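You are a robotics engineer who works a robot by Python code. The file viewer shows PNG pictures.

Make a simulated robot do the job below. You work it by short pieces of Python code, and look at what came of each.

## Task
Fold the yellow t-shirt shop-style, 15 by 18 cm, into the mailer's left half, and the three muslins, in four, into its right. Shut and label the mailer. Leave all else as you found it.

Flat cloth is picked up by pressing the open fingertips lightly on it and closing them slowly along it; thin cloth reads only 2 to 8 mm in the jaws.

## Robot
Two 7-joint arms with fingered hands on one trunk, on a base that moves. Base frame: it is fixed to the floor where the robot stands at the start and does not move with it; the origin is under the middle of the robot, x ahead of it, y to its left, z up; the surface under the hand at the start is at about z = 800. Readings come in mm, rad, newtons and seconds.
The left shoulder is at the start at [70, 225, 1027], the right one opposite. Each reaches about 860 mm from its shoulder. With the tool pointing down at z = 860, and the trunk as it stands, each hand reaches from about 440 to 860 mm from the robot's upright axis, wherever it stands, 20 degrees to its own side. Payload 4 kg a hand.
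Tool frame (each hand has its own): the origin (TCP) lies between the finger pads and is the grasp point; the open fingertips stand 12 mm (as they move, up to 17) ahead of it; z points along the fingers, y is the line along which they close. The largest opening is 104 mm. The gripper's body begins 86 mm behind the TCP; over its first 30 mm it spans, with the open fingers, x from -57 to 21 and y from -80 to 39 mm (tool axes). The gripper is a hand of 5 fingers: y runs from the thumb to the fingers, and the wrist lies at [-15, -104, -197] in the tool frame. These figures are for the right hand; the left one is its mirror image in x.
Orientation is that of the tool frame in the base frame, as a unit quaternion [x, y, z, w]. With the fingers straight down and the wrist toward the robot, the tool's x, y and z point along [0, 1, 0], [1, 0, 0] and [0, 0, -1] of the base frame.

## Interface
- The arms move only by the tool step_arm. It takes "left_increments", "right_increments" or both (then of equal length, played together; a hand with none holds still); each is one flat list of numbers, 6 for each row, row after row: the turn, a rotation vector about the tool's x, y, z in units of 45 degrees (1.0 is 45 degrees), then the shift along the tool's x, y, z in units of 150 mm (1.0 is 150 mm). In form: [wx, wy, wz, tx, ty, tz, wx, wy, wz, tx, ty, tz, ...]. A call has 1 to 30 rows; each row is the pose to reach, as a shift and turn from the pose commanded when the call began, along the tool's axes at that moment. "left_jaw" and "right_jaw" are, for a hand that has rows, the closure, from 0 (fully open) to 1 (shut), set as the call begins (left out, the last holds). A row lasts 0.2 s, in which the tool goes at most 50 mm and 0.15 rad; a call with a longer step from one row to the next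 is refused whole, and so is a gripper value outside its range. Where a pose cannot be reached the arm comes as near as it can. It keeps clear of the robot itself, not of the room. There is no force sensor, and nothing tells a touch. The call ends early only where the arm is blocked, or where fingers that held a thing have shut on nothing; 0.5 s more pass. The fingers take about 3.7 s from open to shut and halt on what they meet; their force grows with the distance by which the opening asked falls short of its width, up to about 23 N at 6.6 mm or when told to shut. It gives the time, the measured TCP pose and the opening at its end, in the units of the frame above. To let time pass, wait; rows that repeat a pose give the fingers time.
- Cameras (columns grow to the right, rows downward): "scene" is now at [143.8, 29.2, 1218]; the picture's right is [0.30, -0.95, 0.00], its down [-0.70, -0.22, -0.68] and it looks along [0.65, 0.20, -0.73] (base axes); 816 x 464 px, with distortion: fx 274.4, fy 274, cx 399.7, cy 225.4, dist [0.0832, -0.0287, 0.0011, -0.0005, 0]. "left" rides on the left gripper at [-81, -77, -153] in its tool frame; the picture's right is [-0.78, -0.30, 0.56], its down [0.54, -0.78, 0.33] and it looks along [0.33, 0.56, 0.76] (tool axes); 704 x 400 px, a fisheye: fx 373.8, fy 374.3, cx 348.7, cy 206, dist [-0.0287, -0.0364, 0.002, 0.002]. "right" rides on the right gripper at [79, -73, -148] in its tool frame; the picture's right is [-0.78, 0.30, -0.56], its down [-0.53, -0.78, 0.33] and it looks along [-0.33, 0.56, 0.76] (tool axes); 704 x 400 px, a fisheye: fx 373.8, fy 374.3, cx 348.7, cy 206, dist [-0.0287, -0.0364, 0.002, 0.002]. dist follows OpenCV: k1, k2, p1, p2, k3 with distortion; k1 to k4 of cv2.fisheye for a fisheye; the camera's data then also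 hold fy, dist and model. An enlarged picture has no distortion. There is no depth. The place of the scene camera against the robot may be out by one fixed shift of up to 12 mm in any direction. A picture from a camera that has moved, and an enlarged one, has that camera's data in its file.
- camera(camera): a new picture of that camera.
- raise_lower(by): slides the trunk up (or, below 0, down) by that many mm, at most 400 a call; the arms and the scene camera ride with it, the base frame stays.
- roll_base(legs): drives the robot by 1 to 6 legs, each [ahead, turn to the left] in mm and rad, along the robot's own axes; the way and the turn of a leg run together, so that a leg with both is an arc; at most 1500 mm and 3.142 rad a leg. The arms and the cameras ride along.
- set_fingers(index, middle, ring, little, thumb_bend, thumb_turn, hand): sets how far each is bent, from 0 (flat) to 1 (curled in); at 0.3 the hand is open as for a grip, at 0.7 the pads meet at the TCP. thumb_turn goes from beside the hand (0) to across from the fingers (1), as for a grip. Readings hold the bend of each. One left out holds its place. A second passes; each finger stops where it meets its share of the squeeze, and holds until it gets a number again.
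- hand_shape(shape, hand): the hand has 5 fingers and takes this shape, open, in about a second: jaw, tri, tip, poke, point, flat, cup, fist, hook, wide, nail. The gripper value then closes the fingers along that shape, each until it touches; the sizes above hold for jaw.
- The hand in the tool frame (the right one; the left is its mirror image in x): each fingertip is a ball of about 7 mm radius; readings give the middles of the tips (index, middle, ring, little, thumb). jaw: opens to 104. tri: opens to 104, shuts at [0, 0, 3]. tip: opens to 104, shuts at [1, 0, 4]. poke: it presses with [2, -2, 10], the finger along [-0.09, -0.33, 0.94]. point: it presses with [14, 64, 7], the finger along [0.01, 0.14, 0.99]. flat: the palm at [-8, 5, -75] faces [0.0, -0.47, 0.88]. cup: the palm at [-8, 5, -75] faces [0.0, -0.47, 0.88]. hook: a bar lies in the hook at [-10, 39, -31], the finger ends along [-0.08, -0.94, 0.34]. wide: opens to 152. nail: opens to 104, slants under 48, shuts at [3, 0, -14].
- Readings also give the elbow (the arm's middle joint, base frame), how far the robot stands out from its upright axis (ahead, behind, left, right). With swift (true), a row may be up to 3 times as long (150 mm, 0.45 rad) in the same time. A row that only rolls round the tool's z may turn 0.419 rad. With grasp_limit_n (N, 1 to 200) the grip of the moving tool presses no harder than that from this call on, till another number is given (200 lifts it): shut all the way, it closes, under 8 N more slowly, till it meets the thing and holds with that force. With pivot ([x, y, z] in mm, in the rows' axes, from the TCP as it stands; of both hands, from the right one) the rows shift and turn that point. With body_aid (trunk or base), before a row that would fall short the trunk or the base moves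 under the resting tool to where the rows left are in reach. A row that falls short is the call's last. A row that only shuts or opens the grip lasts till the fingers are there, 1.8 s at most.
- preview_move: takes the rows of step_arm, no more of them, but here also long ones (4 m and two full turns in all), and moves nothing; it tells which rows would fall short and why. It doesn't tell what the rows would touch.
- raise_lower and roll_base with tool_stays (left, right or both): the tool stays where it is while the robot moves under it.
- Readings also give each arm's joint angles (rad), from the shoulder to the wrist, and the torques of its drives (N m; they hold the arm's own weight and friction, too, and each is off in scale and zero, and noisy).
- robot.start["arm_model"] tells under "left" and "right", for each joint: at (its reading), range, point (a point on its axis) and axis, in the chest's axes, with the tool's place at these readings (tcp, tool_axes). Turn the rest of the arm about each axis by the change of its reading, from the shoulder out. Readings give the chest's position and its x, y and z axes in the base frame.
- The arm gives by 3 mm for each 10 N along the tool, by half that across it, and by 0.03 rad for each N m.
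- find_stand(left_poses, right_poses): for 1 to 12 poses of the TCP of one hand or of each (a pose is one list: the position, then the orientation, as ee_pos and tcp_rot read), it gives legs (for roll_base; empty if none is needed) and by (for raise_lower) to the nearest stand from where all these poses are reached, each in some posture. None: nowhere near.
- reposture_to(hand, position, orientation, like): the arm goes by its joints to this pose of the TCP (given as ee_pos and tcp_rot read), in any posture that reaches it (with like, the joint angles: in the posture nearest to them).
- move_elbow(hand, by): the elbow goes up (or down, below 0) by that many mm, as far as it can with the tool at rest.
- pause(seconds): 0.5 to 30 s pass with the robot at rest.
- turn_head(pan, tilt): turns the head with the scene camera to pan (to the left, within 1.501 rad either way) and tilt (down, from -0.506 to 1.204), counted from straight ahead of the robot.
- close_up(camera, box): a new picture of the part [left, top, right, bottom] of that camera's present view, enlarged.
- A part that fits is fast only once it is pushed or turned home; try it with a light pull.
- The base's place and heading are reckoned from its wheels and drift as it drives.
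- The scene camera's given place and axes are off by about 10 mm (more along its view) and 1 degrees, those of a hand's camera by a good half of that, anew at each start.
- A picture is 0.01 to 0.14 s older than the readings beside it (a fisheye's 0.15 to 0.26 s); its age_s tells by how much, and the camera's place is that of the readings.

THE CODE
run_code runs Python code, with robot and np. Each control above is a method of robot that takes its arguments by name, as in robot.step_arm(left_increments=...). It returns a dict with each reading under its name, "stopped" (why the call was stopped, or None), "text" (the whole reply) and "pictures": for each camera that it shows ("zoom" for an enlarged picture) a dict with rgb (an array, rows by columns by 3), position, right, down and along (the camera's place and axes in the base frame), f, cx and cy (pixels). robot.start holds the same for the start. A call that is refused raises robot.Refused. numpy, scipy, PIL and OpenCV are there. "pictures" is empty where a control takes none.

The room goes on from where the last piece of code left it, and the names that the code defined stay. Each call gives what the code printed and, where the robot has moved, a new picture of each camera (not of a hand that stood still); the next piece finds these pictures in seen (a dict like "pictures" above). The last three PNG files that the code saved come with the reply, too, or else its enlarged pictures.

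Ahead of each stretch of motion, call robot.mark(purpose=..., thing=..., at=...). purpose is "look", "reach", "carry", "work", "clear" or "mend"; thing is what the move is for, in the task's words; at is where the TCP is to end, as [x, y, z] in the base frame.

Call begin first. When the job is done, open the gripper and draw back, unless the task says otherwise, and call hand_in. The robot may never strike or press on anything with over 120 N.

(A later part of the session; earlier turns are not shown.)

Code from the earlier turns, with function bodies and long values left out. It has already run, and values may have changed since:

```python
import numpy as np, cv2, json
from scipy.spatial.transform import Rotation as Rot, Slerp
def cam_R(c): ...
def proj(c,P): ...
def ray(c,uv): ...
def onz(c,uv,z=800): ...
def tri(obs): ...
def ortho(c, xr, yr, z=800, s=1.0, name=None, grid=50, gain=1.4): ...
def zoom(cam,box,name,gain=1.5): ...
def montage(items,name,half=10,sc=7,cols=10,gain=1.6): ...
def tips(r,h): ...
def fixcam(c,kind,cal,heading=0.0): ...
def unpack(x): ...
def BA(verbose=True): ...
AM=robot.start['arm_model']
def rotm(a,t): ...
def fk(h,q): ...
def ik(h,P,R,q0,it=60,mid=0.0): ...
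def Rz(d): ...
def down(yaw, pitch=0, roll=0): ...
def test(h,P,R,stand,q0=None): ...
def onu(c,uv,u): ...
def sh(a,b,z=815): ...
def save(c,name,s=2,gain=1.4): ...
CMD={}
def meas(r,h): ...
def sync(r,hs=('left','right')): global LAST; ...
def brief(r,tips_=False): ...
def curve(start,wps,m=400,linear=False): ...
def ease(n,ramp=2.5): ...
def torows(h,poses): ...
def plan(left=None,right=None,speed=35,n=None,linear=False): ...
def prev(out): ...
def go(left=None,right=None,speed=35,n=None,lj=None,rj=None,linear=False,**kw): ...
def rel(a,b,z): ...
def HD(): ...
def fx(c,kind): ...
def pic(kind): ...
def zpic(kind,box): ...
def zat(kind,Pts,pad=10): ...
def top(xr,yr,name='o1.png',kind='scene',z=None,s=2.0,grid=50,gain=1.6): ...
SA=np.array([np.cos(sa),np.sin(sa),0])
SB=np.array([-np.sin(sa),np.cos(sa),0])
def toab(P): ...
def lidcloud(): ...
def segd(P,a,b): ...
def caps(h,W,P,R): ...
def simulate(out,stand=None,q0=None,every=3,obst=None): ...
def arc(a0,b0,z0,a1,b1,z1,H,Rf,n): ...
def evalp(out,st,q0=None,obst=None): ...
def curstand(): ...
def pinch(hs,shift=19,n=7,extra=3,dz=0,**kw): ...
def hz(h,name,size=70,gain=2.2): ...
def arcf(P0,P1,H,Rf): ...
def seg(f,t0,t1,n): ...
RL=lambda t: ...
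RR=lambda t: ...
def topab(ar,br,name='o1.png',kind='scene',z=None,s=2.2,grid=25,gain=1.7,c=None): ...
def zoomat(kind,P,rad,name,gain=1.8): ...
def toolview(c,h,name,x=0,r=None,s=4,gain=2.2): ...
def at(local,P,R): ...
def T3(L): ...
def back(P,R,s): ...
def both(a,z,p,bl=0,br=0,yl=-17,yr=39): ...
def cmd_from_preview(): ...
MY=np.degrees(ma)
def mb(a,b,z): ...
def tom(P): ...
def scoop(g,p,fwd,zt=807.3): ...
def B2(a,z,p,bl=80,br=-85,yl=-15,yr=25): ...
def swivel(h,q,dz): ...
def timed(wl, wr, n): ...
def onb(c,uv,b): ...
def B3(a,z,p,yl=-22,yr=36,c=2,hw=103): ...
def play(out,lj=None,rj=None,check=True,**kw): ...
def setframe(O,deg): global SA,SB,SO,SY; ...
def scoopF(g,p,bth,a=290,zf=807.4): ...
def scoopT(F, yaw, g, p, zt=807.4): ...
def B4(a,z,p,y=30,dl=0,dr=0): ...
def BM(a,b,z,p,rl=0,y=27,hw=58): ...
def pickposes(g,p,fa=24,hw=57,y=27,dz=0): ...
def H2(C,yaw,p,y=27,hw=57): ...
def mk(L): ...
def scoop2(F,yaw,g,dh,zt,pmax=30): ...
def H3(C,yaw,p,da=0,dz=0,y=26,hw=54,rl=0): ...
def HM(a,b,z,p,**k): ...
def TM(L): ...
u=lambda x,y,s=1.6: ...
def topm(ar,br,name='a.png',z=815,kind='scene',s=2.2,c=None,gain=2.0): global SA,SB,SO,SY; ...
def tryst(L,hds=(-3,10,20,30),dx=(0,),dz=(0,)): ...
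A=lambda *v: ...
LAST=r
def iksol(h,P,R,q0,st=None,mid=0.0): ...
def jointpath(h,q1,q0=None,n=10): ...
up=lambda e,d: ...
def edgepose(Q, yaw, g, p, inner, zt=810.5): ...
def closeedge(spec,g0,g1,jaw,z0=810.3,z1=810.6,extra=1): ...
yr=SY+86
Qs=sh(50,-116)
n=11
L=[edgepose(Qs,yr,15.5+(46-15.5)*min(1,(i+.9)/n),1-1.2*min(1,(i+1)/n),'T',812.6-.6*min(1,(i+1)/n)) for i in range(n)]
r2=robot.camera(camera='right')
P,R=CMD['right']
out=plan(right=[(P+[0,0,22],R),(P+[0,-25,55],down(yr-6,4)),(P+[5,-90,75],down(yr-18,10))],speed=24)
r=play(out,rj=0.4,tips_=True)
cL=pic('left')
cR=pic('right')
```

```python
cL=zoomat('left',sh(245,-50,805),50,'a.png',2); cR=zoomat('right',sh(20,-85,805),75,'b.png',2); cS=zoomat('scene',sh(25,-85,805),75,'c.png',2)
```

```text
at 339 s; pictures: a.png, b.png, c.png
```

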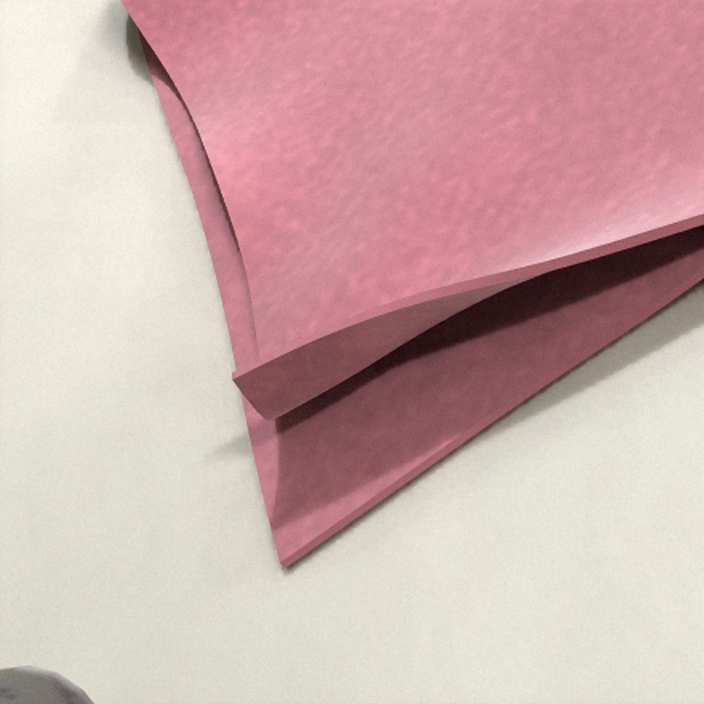

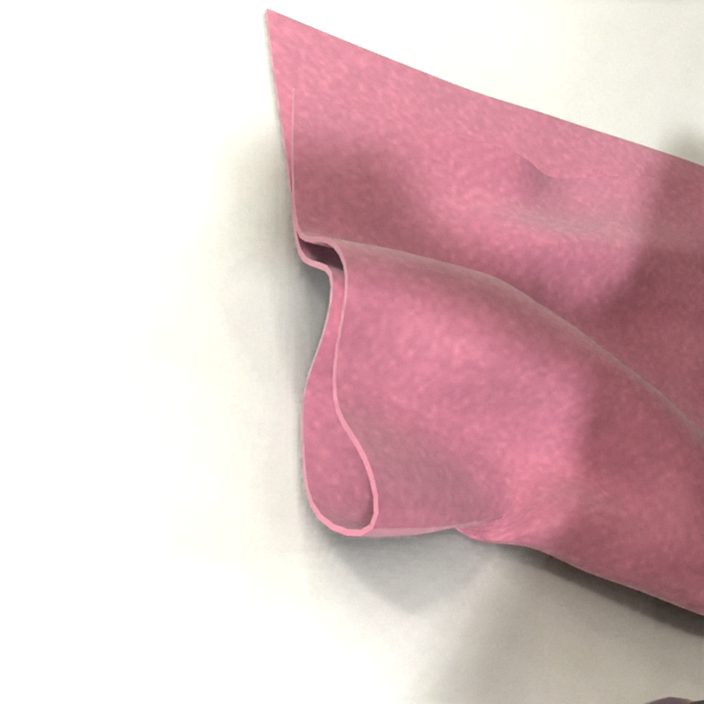

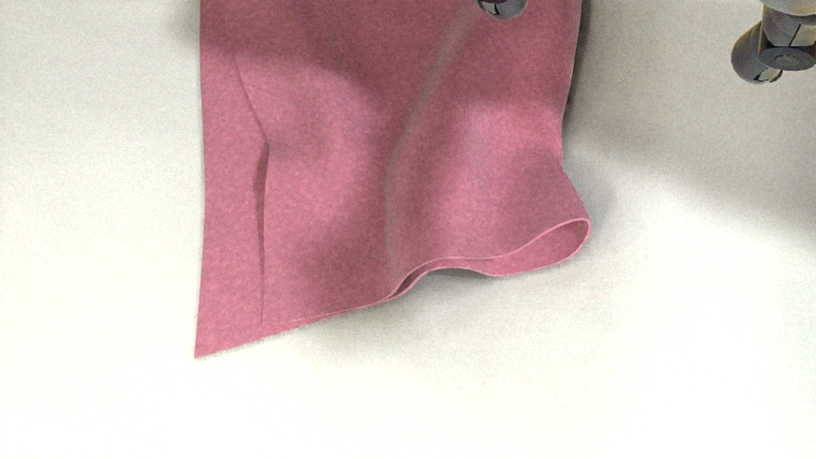

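```python
st0=curstand(); print(np.round(fk('left',LAST['left_joint angles'])[2][1]+[st0[0],st0[1],st0[3]]))
Q0={'left':[0.3,0.66,-0.94,1.97,-0.2,-1.2,1.2],'right':[0.8,0.4,-1.15,1.7,0.9,-0.7,-0.1]}
def H4(C,yaw,p,y=26,hw=46,ro=0):
    C=np.array(C,float); B=np.array([-np.sin(np.radians(yaw)),np.cos(np.radians(yaw)),0])
    return (C+B*hw,down(yaw-y,p,-ro)),(C-B*hw,down(yaw+y,p,ro))
def dens(L,n=3):
    o=[L[0]]
    for a,b in zip(L[:-1],L[1:]):
        for t in np.linspace(0,1,n+1)[1:]:
            o.append(tuple((x[0]*(1-t)+y[0]*t,Slerp([0,1],Rot.from_matrix([x[1],y[1]]))(t).as_matrix()) for x,y in zip(a,b)))
    return o
grip=[H4(sh(10,-82,811),SY,0,y=25,hw=42,ro=10)]
lift=[H4(sh(60,-82,900),SY,15,ro=8),H4(sh(170,-90,1040),SY,15,ro=8),H4((610,560,1120),8,15,ro=8)]
over=[H4(mb(160,330,1125),MY,15,ro=8),H4(mb(130,100,1125),MY,15,ro=8),H4(mb(40,-88,1120),MY,15,ro=8)]
drape=[H4(mb(30,-88,1050),MY,15,ro=8),H4(mb(165,-88,915),MY,15,ro=8),H4(mb(65,-88,845),MY,20,ro=0)]
for dz in (0,80):
  for hd in (-2.6,-15,-22,-30,-38):
    st=(st0[0],st0[1],hd,st0[3]+dz); print(dz,hd)
    for nm,L in (('grip',grip),('lift',lift),('over',over),('drape',drape)):
        a,b,q=evalp(mk(dens(L,2)),st,Q0); print('   ',nm,a,b)
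```

```text
[ 118.  753. 1236.]
0 -2.6
    grip {'left': [0, (0.26, 4), (153, 'upper-cab')], 'right': [0, (0.6, 4), (109, 'fore-lid')]} (1, 'cam-cam')
    lift {'left': [0, (0.13, 4), (27, 'fore-cab')], 'right': [0, (0.48, 4), (103, 'upper-lid')]} (37, 'cam-cam')
    over {'left': [345, (0.02, 2), (52, 'fing-lid')], 'right': [0, (0.39, 5), (37, 'fing-lid')]} (37, 'cam-cam')
    drape {'left': [495, (0.02, 2), (-27, 'wrist-lid')], 'right': [0, (0.3, 5), (1, 'palm-lid')]} (4, 'cam-cam')
0 -15
    grip {'left': [0, (0.16, 4), (89, 'upper-cab')], 'right': [0, (0.52, 2), (125, 'fore-lid')]} (1, 'cam-cam')
    lift {'left': [0, (0.03, 4), (-8, 'fore-cab')], 'right': [0, (0.35, 2), (115, 'wrist-lid')]} (37, 'cam-cam')
    over {'left': [148, (0.02, 2), (52, 'fing-lid')], 'right': [0, (0.56, 6), (37, 'fing-lid')]} (37, 'cam-cam')
    drape {'left': [354, (0.02, 2), (-3, 'wrist-lid')], 'right': [0, (0.32, 4), (1, 'palm-lid')]} (4, 'cam-cam')
0 -22
    grip {'left': [0, (0.12, 4), (32, 'upper-cab')], 'right': [0, (0.42, 2), (134, 'fore-lid')]} (1, 'cam-cam')
    lift {'left': [32, (0.02, 4), (-50, 'upper-cab')], 'right': [0, (0.22, 2), (115, 'wrist-lid')]} (37, 'cam-cam')
    over {'left': [0, (0.02, 2), (52, 'fing-lid')], 'right': [0, (0.53, 6), (37, 'fing-lid')]} (37, 'cam-cam')
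    drape {'left': [176, (0.02, 2), (3, 'palm-lid')], 'right': [24, (0.32, 4), (1, 'palm-lid')]} (4, 'cam-cam')
0 -30
    grip {'left': [0, (0.1, 4), (-24, 'upper-cab')], 'right': [0, (0.3, 2), (145, 'fore-lid')]} (1, 'cam-cam')
    lift {'left': [68, (0.02, 4), (-48, 'upper-cab')], 'right': [0, (0.08, 2), (115, 'wrist-lid')]} (37, 'cam-cam')
    over {'left': [11, (0.02, 4), (-17, 'upper-cab')], 'right': [0, (0.51, 6), (37, 'fing-lid')]} (37, 'cam-cam')
    drape {'left': [0, (0.04, 2), (3, 'palm-lid')], 'right': [1875, (0.02, 4), (1, 'palm-lid')]} (4, 'cam-cam')
0 -38
    grip {'left': [0, (0.09, 4), (-39, 'upper-cab')], 'right': [0, (0.19, 2), (155, 'fore-lid')]} (1, 'cam-cam')
    lift {'left': [80, (0.02, 4), (-51, 'upper-cab')], 'right': [41, (0.02, 2), (115, 'wrist-lid')]} (37, 'cam-cam')
    over {'left': [75, (0.02, 4), (-25, 'upper-cab')], 'right': [0, (0.35, 2), (37, 'fing-lid')]} (37, 'cam-cam')
    drape {'left': [0, (0.19, 2), (3, 'palm-lid')], 'right': [85, (0.1, 4), (1, 'palm-lid')]} (4, 'cam-cam')
80 -2.6
    grip {'left': [0, (0.49, 4), (133, 'upper-cab')], 'right': [0, (0.68, 2), (143, 'fore-lid')]} (1, 'cam-cam')
    lift {'left': [0, (0.31, 4), (-6, 'fore-cab')], 'right': [0, (0.6, 2), (115, 'wrist-lid')]} (37, 'cam-cam')
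    over {'left': [354, (0.02, 2), (52, 'fing-lid')], 'right': [0, (0.27, 5), (37, 'fing-lid')]} (37, 'cam-cam')
    drape {'left': [569, (0.02, 2), (-16, 'wrist-lid')], 'right': [0, (0.18, 5), (1, 'palm-lid')]} (4, 'cam-cam')
80 -15
    grip {'left': [0, (0.41, 4), (73, 'upper-cab')], 'right': [0, (0.5, 2), (154, 'fore-lid')]} (1, 'cam-cam')
    lift {'left': [0, (0.19, 4), (-39, 'fore-cab')], 'right': [0, (0.37, 2), (115, 'wrist-lid')]} (37, 'cam-cam')
    over {'left': [152, (0.02, 2), (44, 'upper-cab')], 'right': [0, (0.63, 4), (37, 'fing-lid')]} (37, 'cam-cam')
    drape {'left': [381, (0.02, 2), (-24, 'wrist-lid')], 'right': [30, (0.32, 4), (1, 'palm-lid')]} (4, 'cam-cam')
80 -22
    grip {'left': [0, (0.38, 4), (29, 'upper-cab')], 'right': [0, (0.41, 2), (160, 'fore-lid')]} (1, 'cam-cam')
    lift {'left': [0, (0.13, 4), (-41, 'fore-cab')], 'right': [0, (0.24, 2), (115, 'wrist-lid')]} (37, 'cam-cam')
    over {'left': [0, (0.02, 2), (38, 'upper-cab')], 'right': [0, (0.66, 6), (37, 'fing-lid')]} (37, 'cam-cam')
    drape {'left': [372, (0.02, 2), (3, 'palm-lid')], 'right': [2021, (0.02, 4), (1, 'palm-lid')]} (4, 'cam-cam')
80 -30
    grip {'left': [0, (0.35, 4), (-30, 'upper-cab')], 'right': [0, (0.29, 2), (167, 'fore-lid')]} (1, 'cam-cam')
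    lift {'left': [0, (0.06, 4), (-52, 'upper-cab')], 'right': [0, (0.1, 2), (115, 'wrist-lid')]} (37, 'cam-cam')
    over {'left': [18, (0.02, 4), (-27, 'upper-cab')], 'right': [0, (0.56, 2), (37, 'fing-lid')]} (37, 'cam-cam')
    drape {'left': [177, (0.02, 2), (3, 'palm-lid')], 'right': [79, (0.02, 4), (1, 'palm-lid')]} (4, 'cam-cam')
80 -38
    grip {'left': [0, (0.35, 4), (-56, 'upper-cab')], 'right': [0, (0.18, 2), (174, 'fore-lid')]} (1, 'cam-cam')
    lift {'left': [18, (0.02, 4), (-49, 'upper-cab')], 'right': [48, (0.02, 2), (115, 'wrist-lid')]} (37, 'cam-cam')
    over {'left': [92, (0.02, 4), (-41, 'upper-cab')], 'right': [0, (0.38, 2), (37, 'fing-lid')]} (37, 'cam-cam')
    drape {'left': [0, (0.11, 2), (3, 'palm-lid')], 'right': [104, (0.04, 4), (1, 'palm-lid')]} (4, 'cam-cam')
at 339 s; pictures: none, as the robot has not moved
```

```python
def summ(L,st,q0=Q0):
    a,b,q=evalp(mk(dens(L,2)),st,q0)
    e=max(a['left'][0],a['right'][0]); ml=a['left'][1]; mr=a['right'][1]; c=min(a['left'][2],a['right'][2])
    return f"e{e} L{ml} R{mr} {c}"
drape=[H4(mb(60,-88,1125),MY,15,ro=4),H4(mb(30,-88,1050),MY,15,ro=4),H4(mb(160,-88,915),MY,15,ro=4),H4(mb(65,-88,855),MY,20,ro=0)]
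lift=[H4(sh(10,-82,811),SY,0,y=25,hw=42,ro=10),H4(sh(60,-82,900),SY,15,ro=8),H4(sh(150,-85,1040),SY+5,15,ro=8),H4((570,640,1120),18,15,ro=8)]
fold=[tuple((A(*P),R) for P,R in x) for x in [(((690,520,845),down(-72,-6)),((470,503,845),down(82,6))),(((675,630,910),down(-77,10)),((452,590,897),down(89,-9))),(((654,775,850),down(-82,26)),((426,730,850),down(96,-24)))]]
gg=[tuple((A(*P),R) for P,R in x) for x in [(((650,815,811),down(-62,-2)),((425,785,811),down(90,0))),(((690,610,845),down(-72,-6)),((470,593,845),down(82,6)))]]
for bx,by in ((50,380),(50,320),(50,260)):
    print('base',bx,by)
    for hd in (-28,-20,-10): print('  drape',hd,summ(drape,(bx,by,hd,1236)))
    for hd in (12,22,32): print('  lift',hd,summ(lift,(bx,by,hd,1236)))
    for hd in (12,22,32): print('  fold',hd,summ(fold,(bx,by,hd,1236)),'| green',summ(gg,(bx,by,hd,1236)))
```

```text
base 50 380
  drape -28 e0 L(0.02, 6) R(0.8, 2) (8, 'palm-lid')
  drape -20 e0 L(0.09, 6) R(0.71, 4) (8, 'palm-lid')
  drape -10 e0 L(0.11, 2) R(0.59, 4) (8, 'palm-lid')
  lift 12 e0 L(0.42, 4) R(0.46, 2) (26, 'fore-cab')
  lift 22 e0 L(0.54, 4) R(0.46, 6) (35, 'fore-cab')
  lift 32 e0 L(0.68, 4) R(0.37, 4) (32, 'upper-lid')
  fold 12 e162 L(0.02, 4) R(0.02, 2) (99, 'upper-lid') | green e82 L(0.02, 4) R(0.02, 2) (121, 'fore-lid')
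  fold 22 e111 L(0.02, 4) R(0.11, 2) (103, 'upper-lid') | green e61 L(0.31, 2) R(0.19, 2) (90, 'upper-lid')
  fold 32 e171 L(0.02, 2) R(0.36, 2) (90, 'upper-lid') | green e101 L(0.16, 2) R(0.42, 2) (85, 'upper-lid')
base 50 320
  drape -28 e0 L(0.2, 6) R(0.69, 4) (8, 'palm-lid')
  drape -20 e0 L(0.02, 6) R(0.57, 4) (8, 'palm-lid')
  drape -10 e0 L(0.11, 6) R(0.44, 4) (8, 'palm-lid')
  lift 12 e0 L(0.53, 4) R(0.31, 2) (50, 'fore-cab')
  lift 22 e0 L(0.65, 4) R(0.45, 2) (49, 'upper-lid')
  lift 32 e0 L(0.79, 4) R(0.4, 6) (29, 'upper-lid')
  fold 12 e400 L(0.16, 4) R(0.02, 2) (80, 'fore-lid') | green e196 L(0.02, 4) R(0.02, 2) (118, 'fore-lid')
  fold 22 e142 L(0.02, 4) R(0.02, 2) (86, 'upper-lid') | green e110 L(0.37, 4) R(0.02, 2) (108, 'fore-lid')
  fold 32 e178 L(0.02, 2) R(0.12, 2) (93, 'upper-lid') | green e129 L(0.22, 2) R(0.21, 2) (97, 'upper-lid')
base 50 260
  drape -28 e0 L(0.2, 6) R(0.58, 4) (8, 'palm-lid')
  drape -20 e0 L(0.19, 6) R(0.46, 4) (8, 'palm-lid')
  drape -10 e0 L(0.04, 6) R(0.33, 4) (8, 'palm-lid')
  lift 12 e0 L(0.67, 4) R(0.14, 2) (68, 'fore-cab')
  lift 22 e0 L(0.79, 4) R(0.29, 2) (59, 'upper-lid')
  lift 32 e0 L(0.94, 4) R(0.43, 2) (37, 'upper-lid')
  fold 12 e560 L(0.07, 4) R(0.02, 2) (-19, 'fore-lid') | green e1881 L(0.03, 4) R(0.02, 4) (-11, 'fore-lid')
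  fold 22 e389 L(0.05, 4) R(0.02, 2) (79, 'upper-lid') | green e318 L(0.02, 4) R(0.02, 2) (111, 'fore-lid')
  fold 32 e212 L(0.02, 4) R(0.02, 2) (85, 'upper-lid') | green e1829 L(0.3, 2) R(0.02, 4) (156, 'fore-lid')
at 339 s; pictures: none, as the robot has not moved
```

```python
Qc={h:LAST[h+'_joint angles'] for h in ('left','right')}
PP=lambda L:[tuple((A(*P),R) for P,R in x) for x in L]
slide=PP([(((645,933,812),down(-85,-1)),((440,690,890),down(75,8))),(((420,905,812),down(-80,-1)),((440,620,890),down(70,8)))])
gg=PP([(((655,815,811),down(-42,-2)),((425,785,811),down(60,1))),(((670,720,900),down(-55,-2)),((445,690,900),down(70,4))),(((660,790,925),down(-68,8)),((432,760,925),down(85,-6))),(((640,900,835),down(-80,22)),((412,868,835),down(100,-20))),(((635,940,870),down(-80,22)),((407,905,870),down(100,-20)))])
for hd in (8,15,22,28):
    st=(43.5+5*np.cos(np.radians(hd)),528+5*np.sin(np.radians(hd)),hd,1236)
    print(hd,'slide',summ(slide,st,Qc),'| fold',summ(gg,st,Qc), evalp(mk(dens(gg,2)),st,Qc)[1])
```

```text
8 slide e33 L(0.32, 4) R(0.42, 4) (68, 'upper-cab') | fold e225 L(0.04, 4) R(0.02, 2) (45, 'upper-cab') (8, 'fore-wrist')
15 slide e58 L(0.32, 4) R(0.33, 4) (77, 'upper-cab') | fold e122 L(0.2, 4) R(0.02, 2) (60, 'upper-cab') (12, 'fore-wrist')
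22 slide e86 L(0.32, 4) R(0.24, 4) (87, 'upper-cab') | fold e85 L(0.02, 4) R(0.07, 2) (47, 'upper-cab') (-3, 'fore-wrist')
28 slide e110 L(0.32, 4) R(0.17, 4) (96, 'upper-cab') | fold e111 L(0.14, 2) R(0.23, 2) (54, 'upper-cab') (13, 'fore-wrist')
at 339 s; pictures: none, as the robot has not moved
```

```python
def det(L,st,q0):
    q={h:np.array(q0[h]) for h in ('left','right')}; Rc=Rz(st[2]); o=np.array([st[0],st[1],st[3]])
    D=dens(L,2)
    for i,x in enumerate(D):
        s=f'{i/2:4.1f}'
        for h,(P,R) in zip(('left','right'),x):
            q[h],ep,er,pts=ik(h,Rc.T@(P-o),Rc.T@R,q[h],it=120); W=pts@Rc.T+o
            s+=f' | {h[0]} e{ep:.0f}/{np.degrees(er):.0f} {np.round(q[h],1).tolist()} elb{W[3].round().astype(int).tolist()}'
        if i%2==0: print(s)
for hd in (8,18):
    st=(48,529,hd,1236); print(hd); det(slide,st,Qc); det(gg,st,Qc)
```

```text
8
 0.0 | l e28/1 [1.1, 0.4, -0.8, 0.4, 1.5, -1.5, -1.9] elb[345, 920, 1107] | r e0/0 [0.8, 0.4, -1.3, 1.9, 0.7, -1.0, 0.3] elb[394, 254, 1023]
 1.0 | l e0/0 [0.4, 1.1, -0.7, 1.6, 1.7, -1.2, -1.4] elb[119, 1054, 1086] | r e0/0 [0.7, 0.6, -1.2, 2.1, 0.7, -1.0, 0.3] elb[371, 187, 1028]
 0.0 | l e0/0 [0.8, 0.5, -0.9, 1.1, 1.3, -1.0, -0.6] elb[290, 946, 1053] | r e0/0 [0.7, -0.0, -1.3, 1.5, 0.4, -1.1, 0.5] elb[356, 375, 986]
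 1.0 | l e0/0 [1.0, 0.4, -1.0, 1.1, 1.3, -1.1, -0.6] elb[335, 915, 1083] | r e0/0 [0.8, 0.3, -1.2, 1.9, 0.7, -1.2, 0.3] elb[395, 272, 1021]
 2.0 | l e0/0 [1.0, 0.5, -0.8, 1.0, 1.6, -1.3, -1.1] elb[316, 948, 1089] | r e0/0 [1.0, 0.0, -1.3, 1.6, 1.0, -1.3, 0.1] elb[429, 372, 1070]
 3.0 | l e30/1 [1.1, 0.4, -0.6, 0.1, 1.7, -1.6, -2.0] elb[356, 910, 1117] | r e110/9 [1.1, -0.4, -1.5, 0.7, 1.2, -1.2, -0.4] elb[390, 493, 1096]
 4.0 | l e33/1 [1.2, 0.4, -0.6, 0.1, 1.6, -1.7, -2.0] elb[352, 930, 1136] | r e157/13 [1.2, -0.4, -1.5, 0.7, 1.2, -1.2, -0.3] elb[401, 494, 1119]
18
 0.0 | l e59/2 [1.1, 0.2, -0.9, 0.4, 1.5, -1.5, -1.8] elb[311, 915, 1111] | r e0/0 [0.7, 0.5, -1.2, 2.1, 0.6, -1.0, 0.4] elb[425, 252, 1026]
 1.0 | l e0/0 [0.6, 0.8, -0.9, 1.5, 1.6, -1.3, -1.4] elb[111, 1035, 1058] | r e0/0 [0.7, 0.8, -1.2, 2.2, 0.6, -1.0, 0.5] elb[402, 183, 1040]
 0.0 | l e0/0 [1.0, 0.2, -1.0, 0.8, 1.3, -1.0, -0.8] elb[287, 910, 1064] | r e0/0 [0.7, 0.1, -1.3, 1.7, 0.3, -1.2, 0.6] elb[387, 375, 978]
 1.0 | l e0/0 [1.1, 0.1, -1.0, 0.9, 1.3, -1.1, -0.8] elb[324, 879, 1101] | r e0/0 [0.7, 0.5, -1.2, 2.1, 0.6, -1.2, 0.4] elb[427, 271, 1021]
 2.0 | l e0/0 [1.1, 0.2, -0.9, 0.7, 1.6, -1.3, -1.3] elb[314, 909, 1110] | r e0/0 [1.0, 0.2, -1.2, 1.8, 0.9, -1.3, 0.2] elb[462, 374, 1061]
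 3.0 | l e62/2 [1.1, 0.3, -0.7, 0.4, 1.7, -1.6, -1.9] elb[296, 925, 1093] | r e0/0 [1.1, -0.3, -1.4, 0.9, 1.1, -1.2, -0.2] elb[404, 532, 1085]
 4.0 | l e64/2 [1.1, 0.3, -0.6, 0.4, 1.7, -1.7, -1.9] elb[293, 944, 1111] | r e37/3 [1.2, -0.4, -1.5, 0.8, 1.3, -1.2, -0.2] elb[406, 557, 1129]
at 339 s; pictures: none, as the robot has not moved
```

```python
pl=lambda P,R:[*map(float,P),*map(float,Rot.from_matrix(R).as_quat())]
fs=robot.find_stand(left_poses=[pl(*x[0]) for x in drape],right_poses=[pl(*x[1]) for x in drape]); print(fs['text'])
def best(h,P,R,st,seeds):
    lim=np.array(AM[h]['range']); out=[]
    for s in seeds:
        q,ep,er,W=iksol(h,P,R,s,st,mid=0.03)
        m=np.minimum(q-lim[:,0],lim[:,1]-q); out.append((round(float(m.min()-(ep+300*er)/100),2),int(m.argmin()+1),int(W[3][2])))
    return max(out)
SD={'left':[[0.3,0.66,-0.94,1.97,-0.2,-1.2,1.2],[1.1,-0.2,-1.4,1.4,0,-1.4,1.3],[0.8,0.5,-0.6,0.9,1.7,-1.3,-1.4]],'right':[[0.8,0.4,-1.15,1.7,0.9,-0.7,-0.1],[0.3,0.8,-0.5,1.3,1.7,-0.6,-0.8]]}
def worst(L,st):
    return [min((best(h,x[i][0],x[i][1],st,SD[h])+(k,) for k,x in enumerate(L))) for i,h in enumerate(('left','right'))]
for bx,by in ((70,460),(70,420),(70,380),(110,440)):
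    for hd in (-35,-27,-19):
        print(bx,by,hd,worst(drape,(bx,by,hd,1236)))
```

```text
legs: [[0.0, -1.571], [225.0, 0.0], [0.0, 1.571]]
by: -200.0
70 460 -35 [(0.12, 6, 1026, 1), (0.44, 4, 1113, 2)]
70 460 -27 [(0.21, 2, 1006, 3), (0.7, 6, 1156, 0)]
70 460 -19 [(0.06, 2, 1026, 3), (0.74, 6, 1160, 0)]
70 420 -35 [(0.1, 6, 994, 1), (0.6, 2, 1088, 2)]
70 420 -27 [(0.15, 6, 1142, 1), (0.76, 6, 1152, 0)]
70 420 -19 [(0.19, 2, 999, 3), (0.75, 4, 1147, 1)]
70 380 -35 [(0.1, 6, 971, 1), (0.63, 2, 1075, 2)]
70 380 -27 [(0.1, 6, 1148, 1), (0.75, 4, 1122, 1)]
70 380 -19 [(0.19, 6, 1149, 1), (0.64, 4, 1146, 1)]
110 440 -35 [(0.07, 6, 1001, 1), (0.71, 6, 1152, 0)]
110 440 -27 [(0.12, 6, 1161, 1), (0.74, 6, 1153, 0)]
110 440 -19 [(0.09, 2, 1176, 1), (0.7, 4, 1173, 1)]
at 339 s; pictures: scene
```

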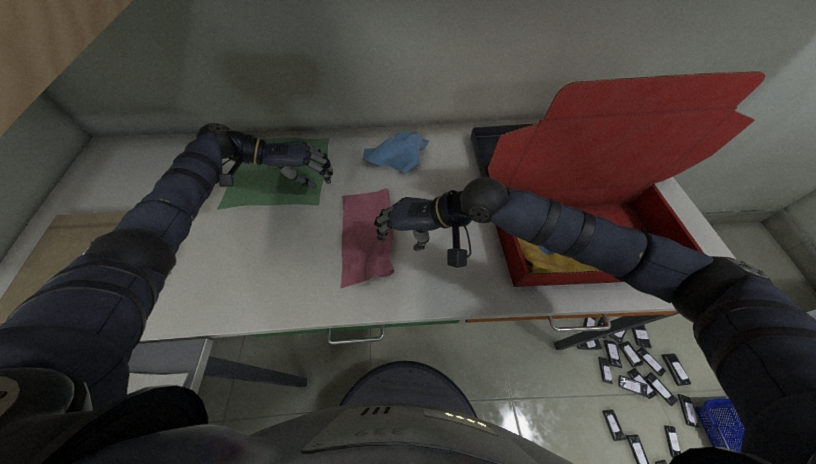

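```python
drape=[H4(mb(70,-20,1120),MY,32,ro=0),H4(mb(40,-88,1100),MY,32),H4(mb(30,-88,1050),MY,30),H4(mb(160,-88,915),MY,22),H4(mb(65,-88,850),MY,20)]
for bx,by in ((90,513),(110,506)):
    for hd in (-38,-32,-26):
        print(bx,by,hd,worst(drape,(bx,by,hd,1236)))
def epose(Q,yaw,g,p,ro,inner,zt):
    s=1 if inner=='F' else -1
    R=down(yaw,p,ro); P,_=at([0,s*g,3.6],[Q[0],Q[1],0],R); P[2]=zt; return P,R
QR=sh(35,-111); yr=SY+45; eR=epose(QR,yr,28,2.5,5,'F',812)
QL=sh(28,-57); yl=SY-33; eL=epose(QL,yl,30.5,2,-5,'F',812)
hl=(eL[0]+SB*35+[0,0,45],eL[1])
out=plan(left=[(A(540,770,885),down(-50,10,-3)),hl],right=[up(eR,40),up(eR,22)],speed=28)
print(evalp(out,curstand())[:2]); print(prev(out))
```

```text
90 513 -38 [(0.11, 6, 1077, 1), (0.06, 4, 1144, 3)]
90 513 -32 [(0.08, 2, 1088, 2), (0.57, 4, 1088, 3)]
90 513 -26 [(-0.28, 2, 1117, 2), (0.79, 4, 1071, 3)]
110 506 -38 [(0.09, 6, 1061, 1), (0.53, 4, 1092, 3)]
110 506 -32 [(0.06, 2, 1075, 2), (0.77, 4, 1071, 3)]
110 506 -26 [(-0.46, 2, 1098, 2), (0.77, 4, 1115, 0)]
({'left': [0, (0.11, 4), (101, 'upper-cab')], 'right': [0, (0.54, 4), (106, 'fore-lid')]}, (65, 'palm-palm'))
every row is in reach
left fingertips at the last pose, as now bent (base frame): [[429.0, 690.0, 855.0], [436.0, 705.0, 854.0], [443.0, 721.0, 856.0], [451.0, 735.0, 867.0], [389.0, 714.0, 854.0]]
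right fingertips at the last pose, as now bent (base frame): [[460.0, 616.0, 832.0], [474.0, 607.0, 831.0], [489.0, 597.0, 833.0], [502.0, 589.0, 845.0], [420.0, 550.0, 829.0]]
at 339 s; pictures: scene
```

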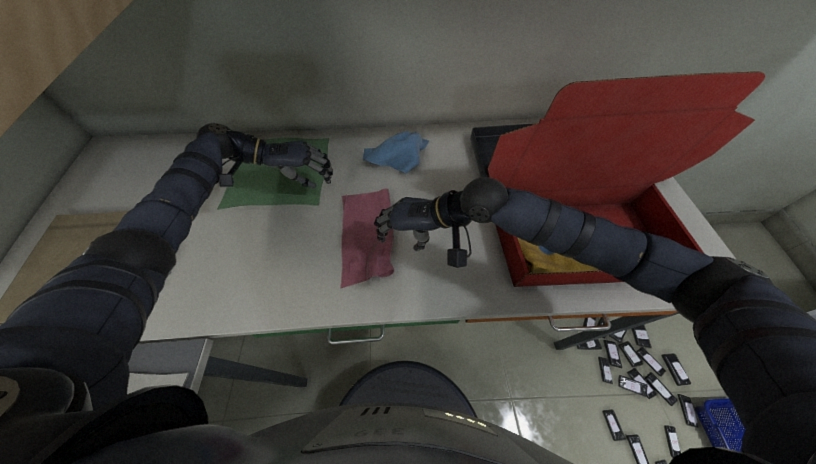

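```python
hl=(eL[0]+SB*38+SA*14+[0,0,36],eL[1])
out=plan(left=[(A(545,772,872),down(-50,10,-3)),hl],right=[up(eR,40),up(eR,22)],speed=28)
robot.mark(purpose='reach',thing='pink muslin',at=list(map(float,eR[0])))
r=play(out,lj=0.55,rj=0.6,tips_=True)
hz('right','a.png',95); hz('left','b.png',110);
```

```text
t=342.2 stopped=None base=[43.5, 527.9, -0.046] chest z=1235.9
 left: [424.5 710.3 849. ] err [1.9 0.6 1. ] rot err 0.2 w=46.2 q=[-0.11  1.01 -0.5   2.34  0.44 -0.96  0.65] elbow=[138.0, 1025.0, 1052.1]
    tips [[-5.4, 30.8, 4.4], [10.9, 31.1, 3.8], [27.4, 31.3, -0.9], [43.1, 33.5, -11.8], [0.3, -31.7, 2.7]] bend [0.52, 0.52, 0.52, 0.52, 0.53, 1.0]
 right: [443.4 582.2 833.7] err [ 0.9  0.  -0.3] rot err 0.3 w=41.6 q=[ 0.68  0.4  -1.28  1.91  0.61 -1.03  0.39] elbow=[302.0, 180.0, 997.0]
    tips [[6.2, 28.3, 3.9], [-10.3, 28.0, 4.1], [-26.6, 27.4, -0.5], [-42.5, 31.2, -11.7], [-0.6, -29.4, 3.9]] bend [0.54, 0.54, 0.54, 0.54, 0.53, 1.0]
  >> left joints allow a turn about the tool's z of: [4.014, -1.745] | right joints allow a turn about the tool's z of: [1.571, -3.491]
at 342 s; pictures: scene, right, left, a.png, b.png
```

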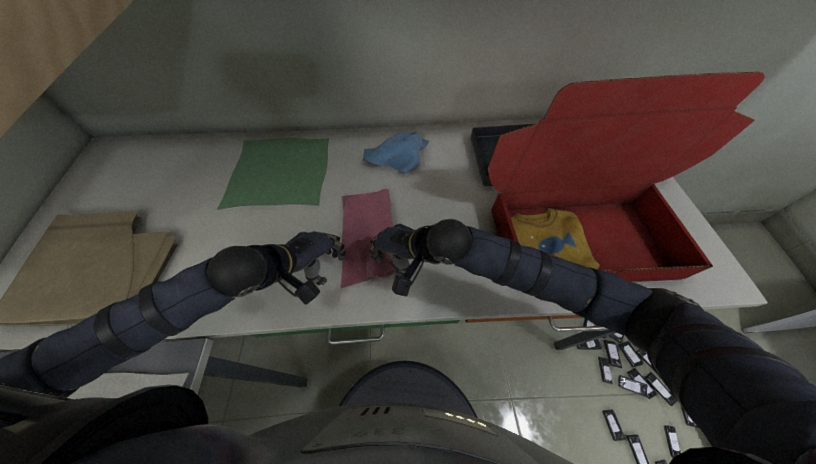

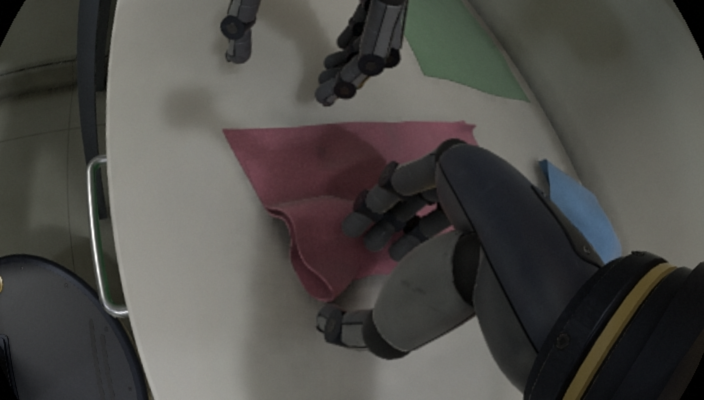

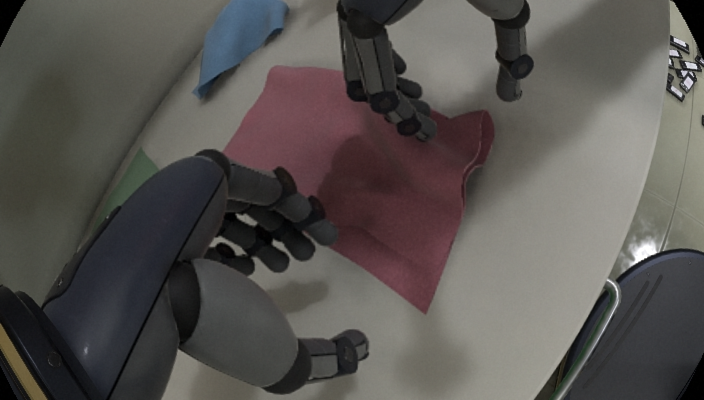

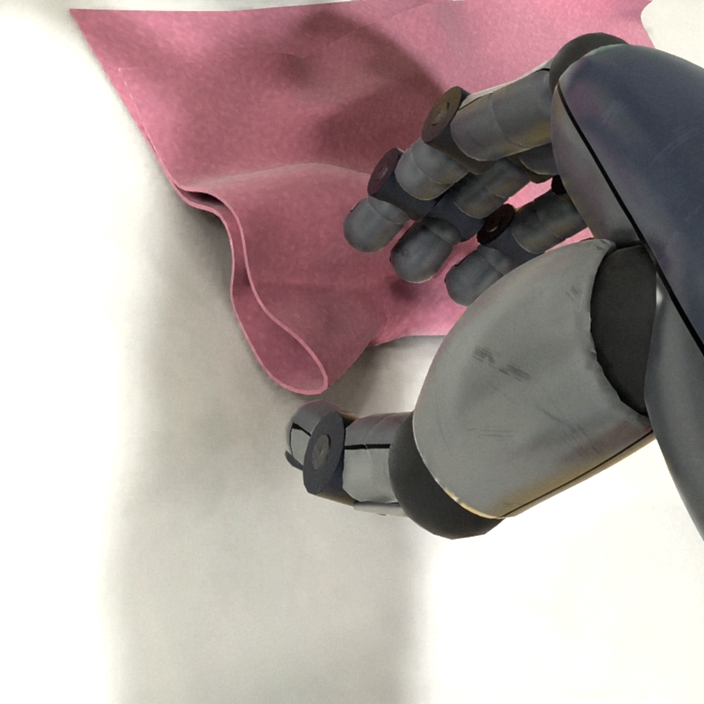

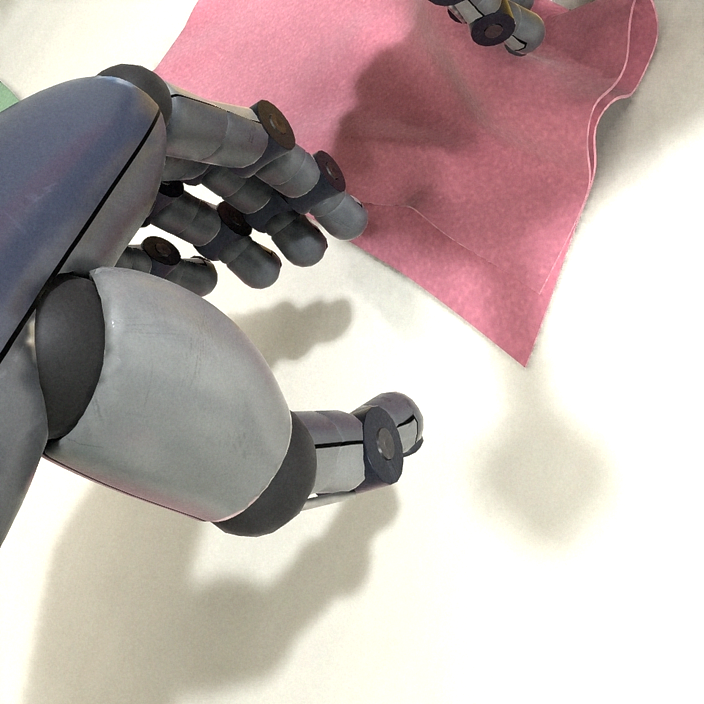

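```python
eR=epose(QR,yr,28,2,5,'F',812)
r=go(right=[eR],n=4,tips_=True)
hz('right','a.png',95); zoomat('left',eR[0],60,'b.png',2);
```

```text
t=343.3 stopped=None base=[43.5, 527.9, -0.046] chest z=1236.3
 left: [424.4 710.7 849.2] err [1.8 1.  1.2] rot err 0.1 w=46.2 q=[-0.11  1.01 -0.5   2.34  0.44 -0.96  0.64] elbow=[138.0, 1025.0, 1053.0]
    tips [[-5.4, 30.8, 4.4], [10.9, 31.1, 3.8], [27.4, 31.3, -0.9], [43.1, 33.5, -11.8], [0.3, -31.7, 2.7]] bend [0.52, 0.52, 0.52, 0.52, 0.53, 1.0]
 right: [443.1 582.5 813.1] err [0.5 0.3 1.1] rot err 0.6 w=41.6 q=[ 0.66  0.4  -1.31  1.87  0.58 -0.97  0.38] elbow=[299.0, 180.0, 995.0]
    tips [[6.2, 28.3, 3.9], [-10.3, 28.0, 4.1], [-26.6, 27.4, -0.5], [-42.5, 31.2, -11.7], [-0.6, -29.4, 3.9]] bend [0.54, 0.54, 0.54, 0.54, 0.53, 1.0]
  >> right joints allow a turn about the tool's z of: [1.571, -3.316]
at 343 s; pictures: scene, right, a.png, b.png
```

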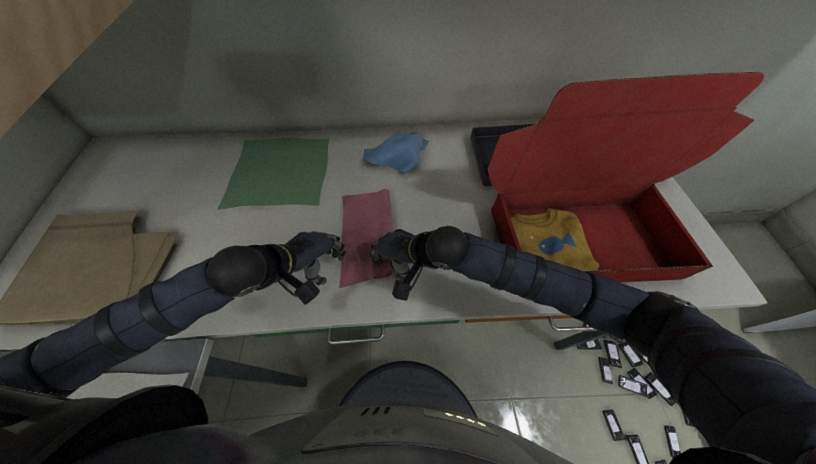

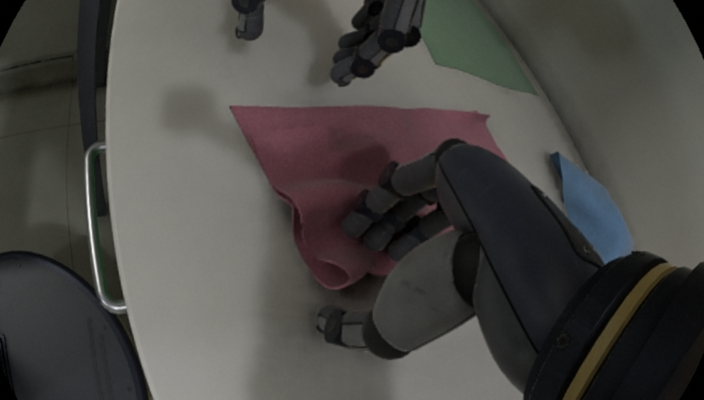

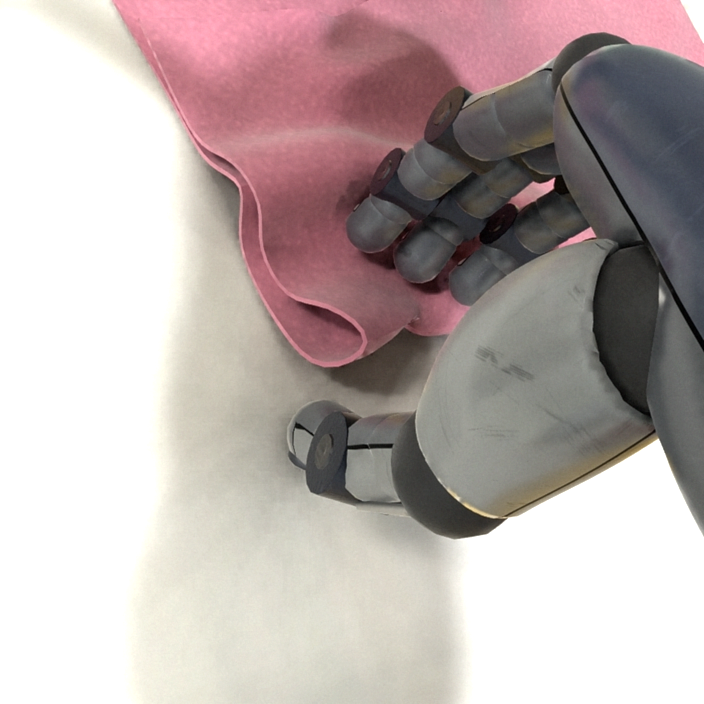

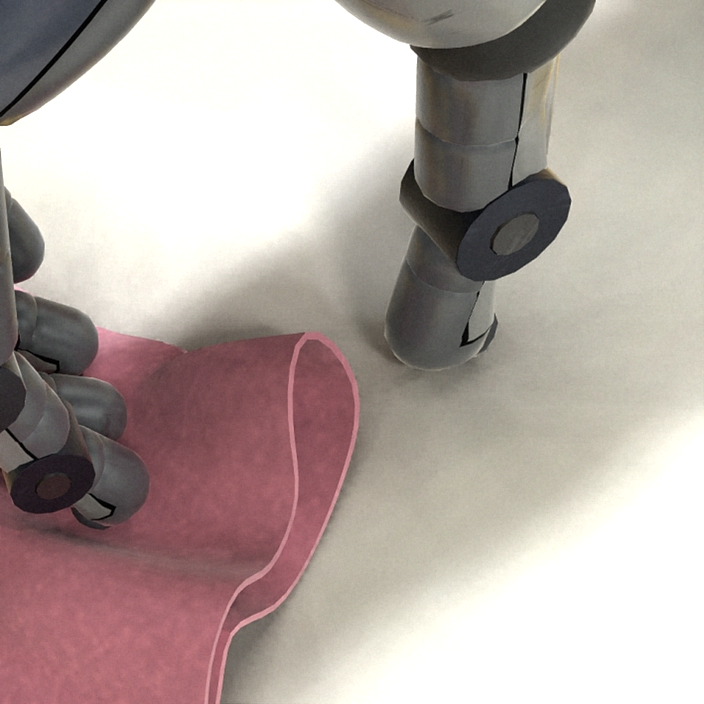

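```python
def close2(spec,g0,g1=8,jaw=1,extra=1):
    n=(g0-g1)*2/28/0.2; ts=[min(1,(i+.9)/n) for i in range(int(np.ceil(n))+extra)]
    out={}
    for h,(Q,yw,inner,p0,p1,ro,z0,z1,back) in spec.items():
        d=np.array([np.cos(np.radians(yw)),np.sin(np.radians(yw)),0])*(-1 if inner=='F' else 1)
        out[h]=[epose(Q+d*back*t,yw,g0+(g1-g0)*t,p0+(p1-p0)*max(0,(t-.5)/.5),ro,inner,z0+(z1-z0)*t) for t in ts]
    return play(out,lj=jaw if 'left' in spec else None,rj=jaw if 'right' in spec else None,tips_=True)
r=close2({'right':(QR,yr,'F',2,14,5,812.4,813.6,8)},28)
hz('right','a.png',95); zoomat('left',eR[0],70,'b.png',2);
```

```text
t=345.6 stopped=None base=[43.5, 527.9, -0.046] chest z=1236.2
 left: [424.2 710.5 848.9] err [1.6 0.8 0.9] rot err 0.1 w=46.2 q=[-0.11  1.01 -0.5   2.34  0.44 -0.96  0.64] elbow=[138.0, 1025.0, 1052.0]
    tips [[-5.4, 30.8, 4.4], [10.9, 31.1, 3.8], [27.4, 31.3, -0.9], [43.1, 33.5, -11.8], [0.3, -31.7, 2.7]] bend [0.52, 0.52, 0.52, 0.52, 0.53, 1.0]
 right: [449.5 591.3 815.6] err [ 0.3 -0.2  2. ] rot err 0.7 w=0.0 q=[ 0.57  0.46 -1.28  1.88  0.47 -0.74  0.37] elbow=[271.0, 164.0, 983.0]
    tips [[6.5, 5.4, 4.7], [-10.8, 4.9, 4.6], [-27.6, -0.2, 1.4], [-43.5, 1.7, -12.9], [0.4, -9.3, 4.0]] bend [0.69, 0.7, 0.71, 0.72, 0.7, 1.0]
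  >> right joints allow a turn about the tool's z of: [1.396, -0.524]
at 346 s; pictures: scene, right, a.png, b.png
```

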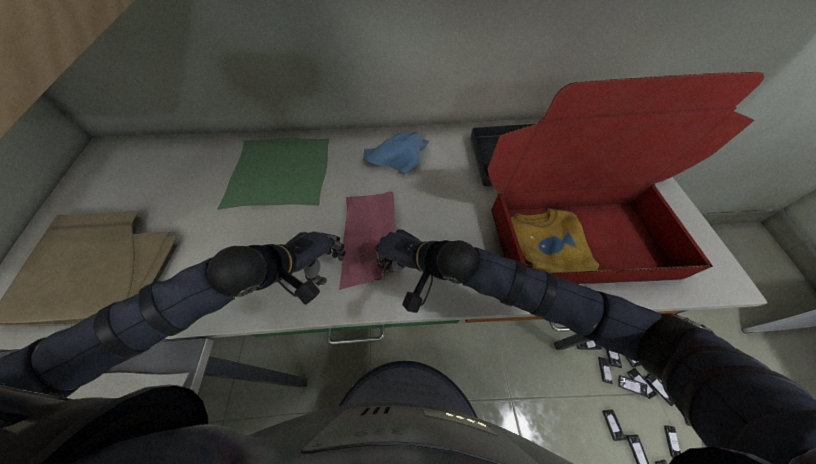

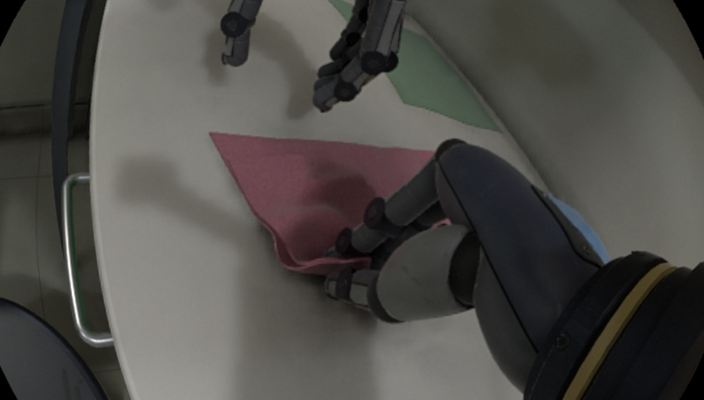

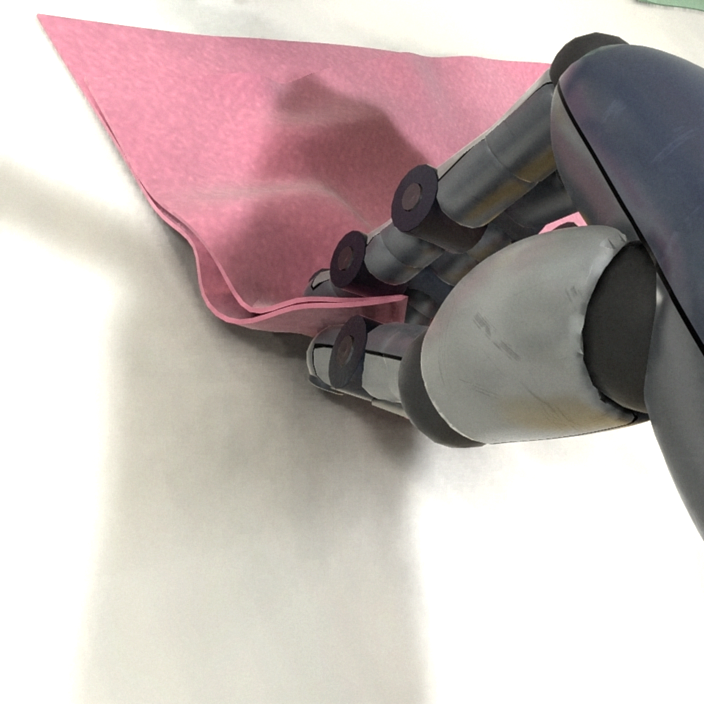

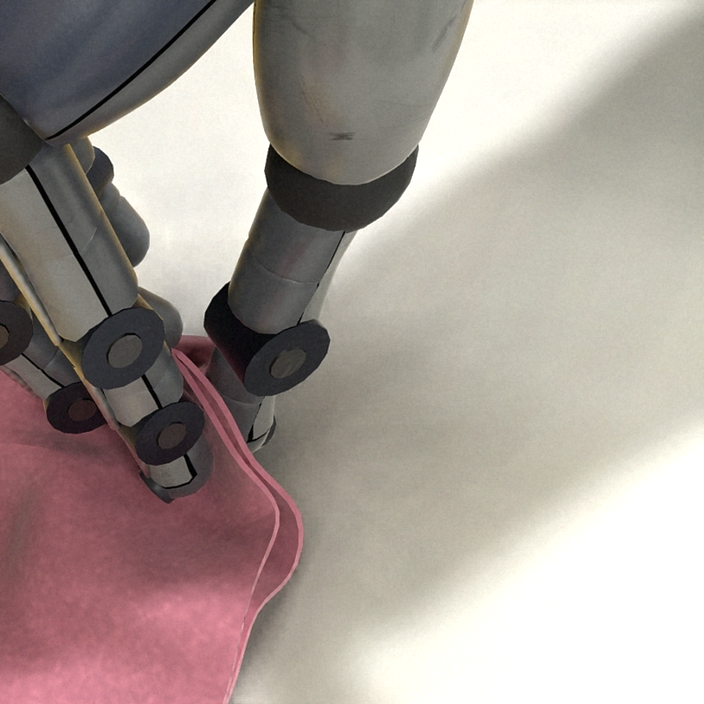

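```python
cL=zoomat('left',sh(5,-40,802),45,'c.png',2)
c=pic('right'); print('bottom corner',toab(onz(c,(209,132),801)), 'TCP R',toab(CMD['right'][0]))
```

```text
bottom corner [[-16.532  -9.452]] TCP R [  23.463 -122.981]
at 346 s; pictures: c.png
```

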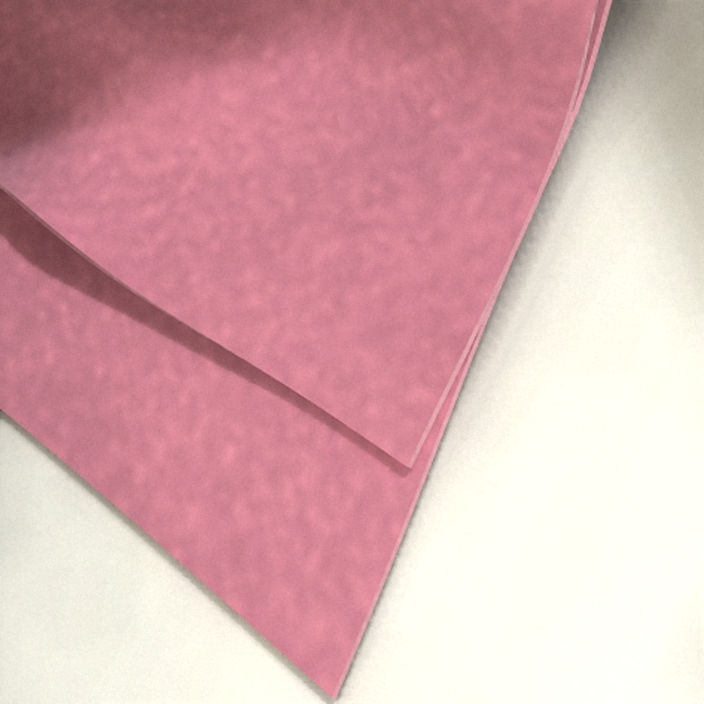

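```python
for nm,uv,z in (('bot',(335,698),801),('top',(412,468),802.5),('edge far',(0,188),805),('near edge',(600,0),803)): print(nm,toab(onz(cL,uv,z)).round(1))
QL=sh(27,-55); yl=SY-24; eL=epose(QL,yl,30.5,2.6,-5,'F',812.0)
PR,RR_=CMD['right']; hr=(PR-SB*8-SA*3+[0,0,4],down(SY+42,26,5))
out=plan(left=[up(eL,20),eL],right=[hr],n=8)
print(evalp(out,curstand())[:2]); print(prev(out))
```

```text
bot [[-17.   -9.9]]
top [[-12.5 -33.4]]
edge far [[ 46.7 -37.3]]
near edge [[ -4.6 -86.3]]
({'left': [0, (0.14, 4), (171, 'upper-cab')], 'right': [0, (0.6, 4), (88, 'fore-lid')]}, (45, 'palm-palm'))
every row is in reach
left fingertips at the last pose, as now bent (base frame): [[442.0, 654.0, 811.0], [446.0, 670.0, 809.0], [451.0, 687.0, 812.0], [456.0, 702.0, 823.0], [384.0, 675.0, 808.0]]
right fingertips at the last pose, as now bent (base frame): [[445.0, 592.0, 815.0], [462.0, 581.0, 814.0], [471.0, 567.0, 815.0], [481.0, 554.0, 826.0], [444.0, 579.0, 811.0]]
at 346 s; pictures: scene
```

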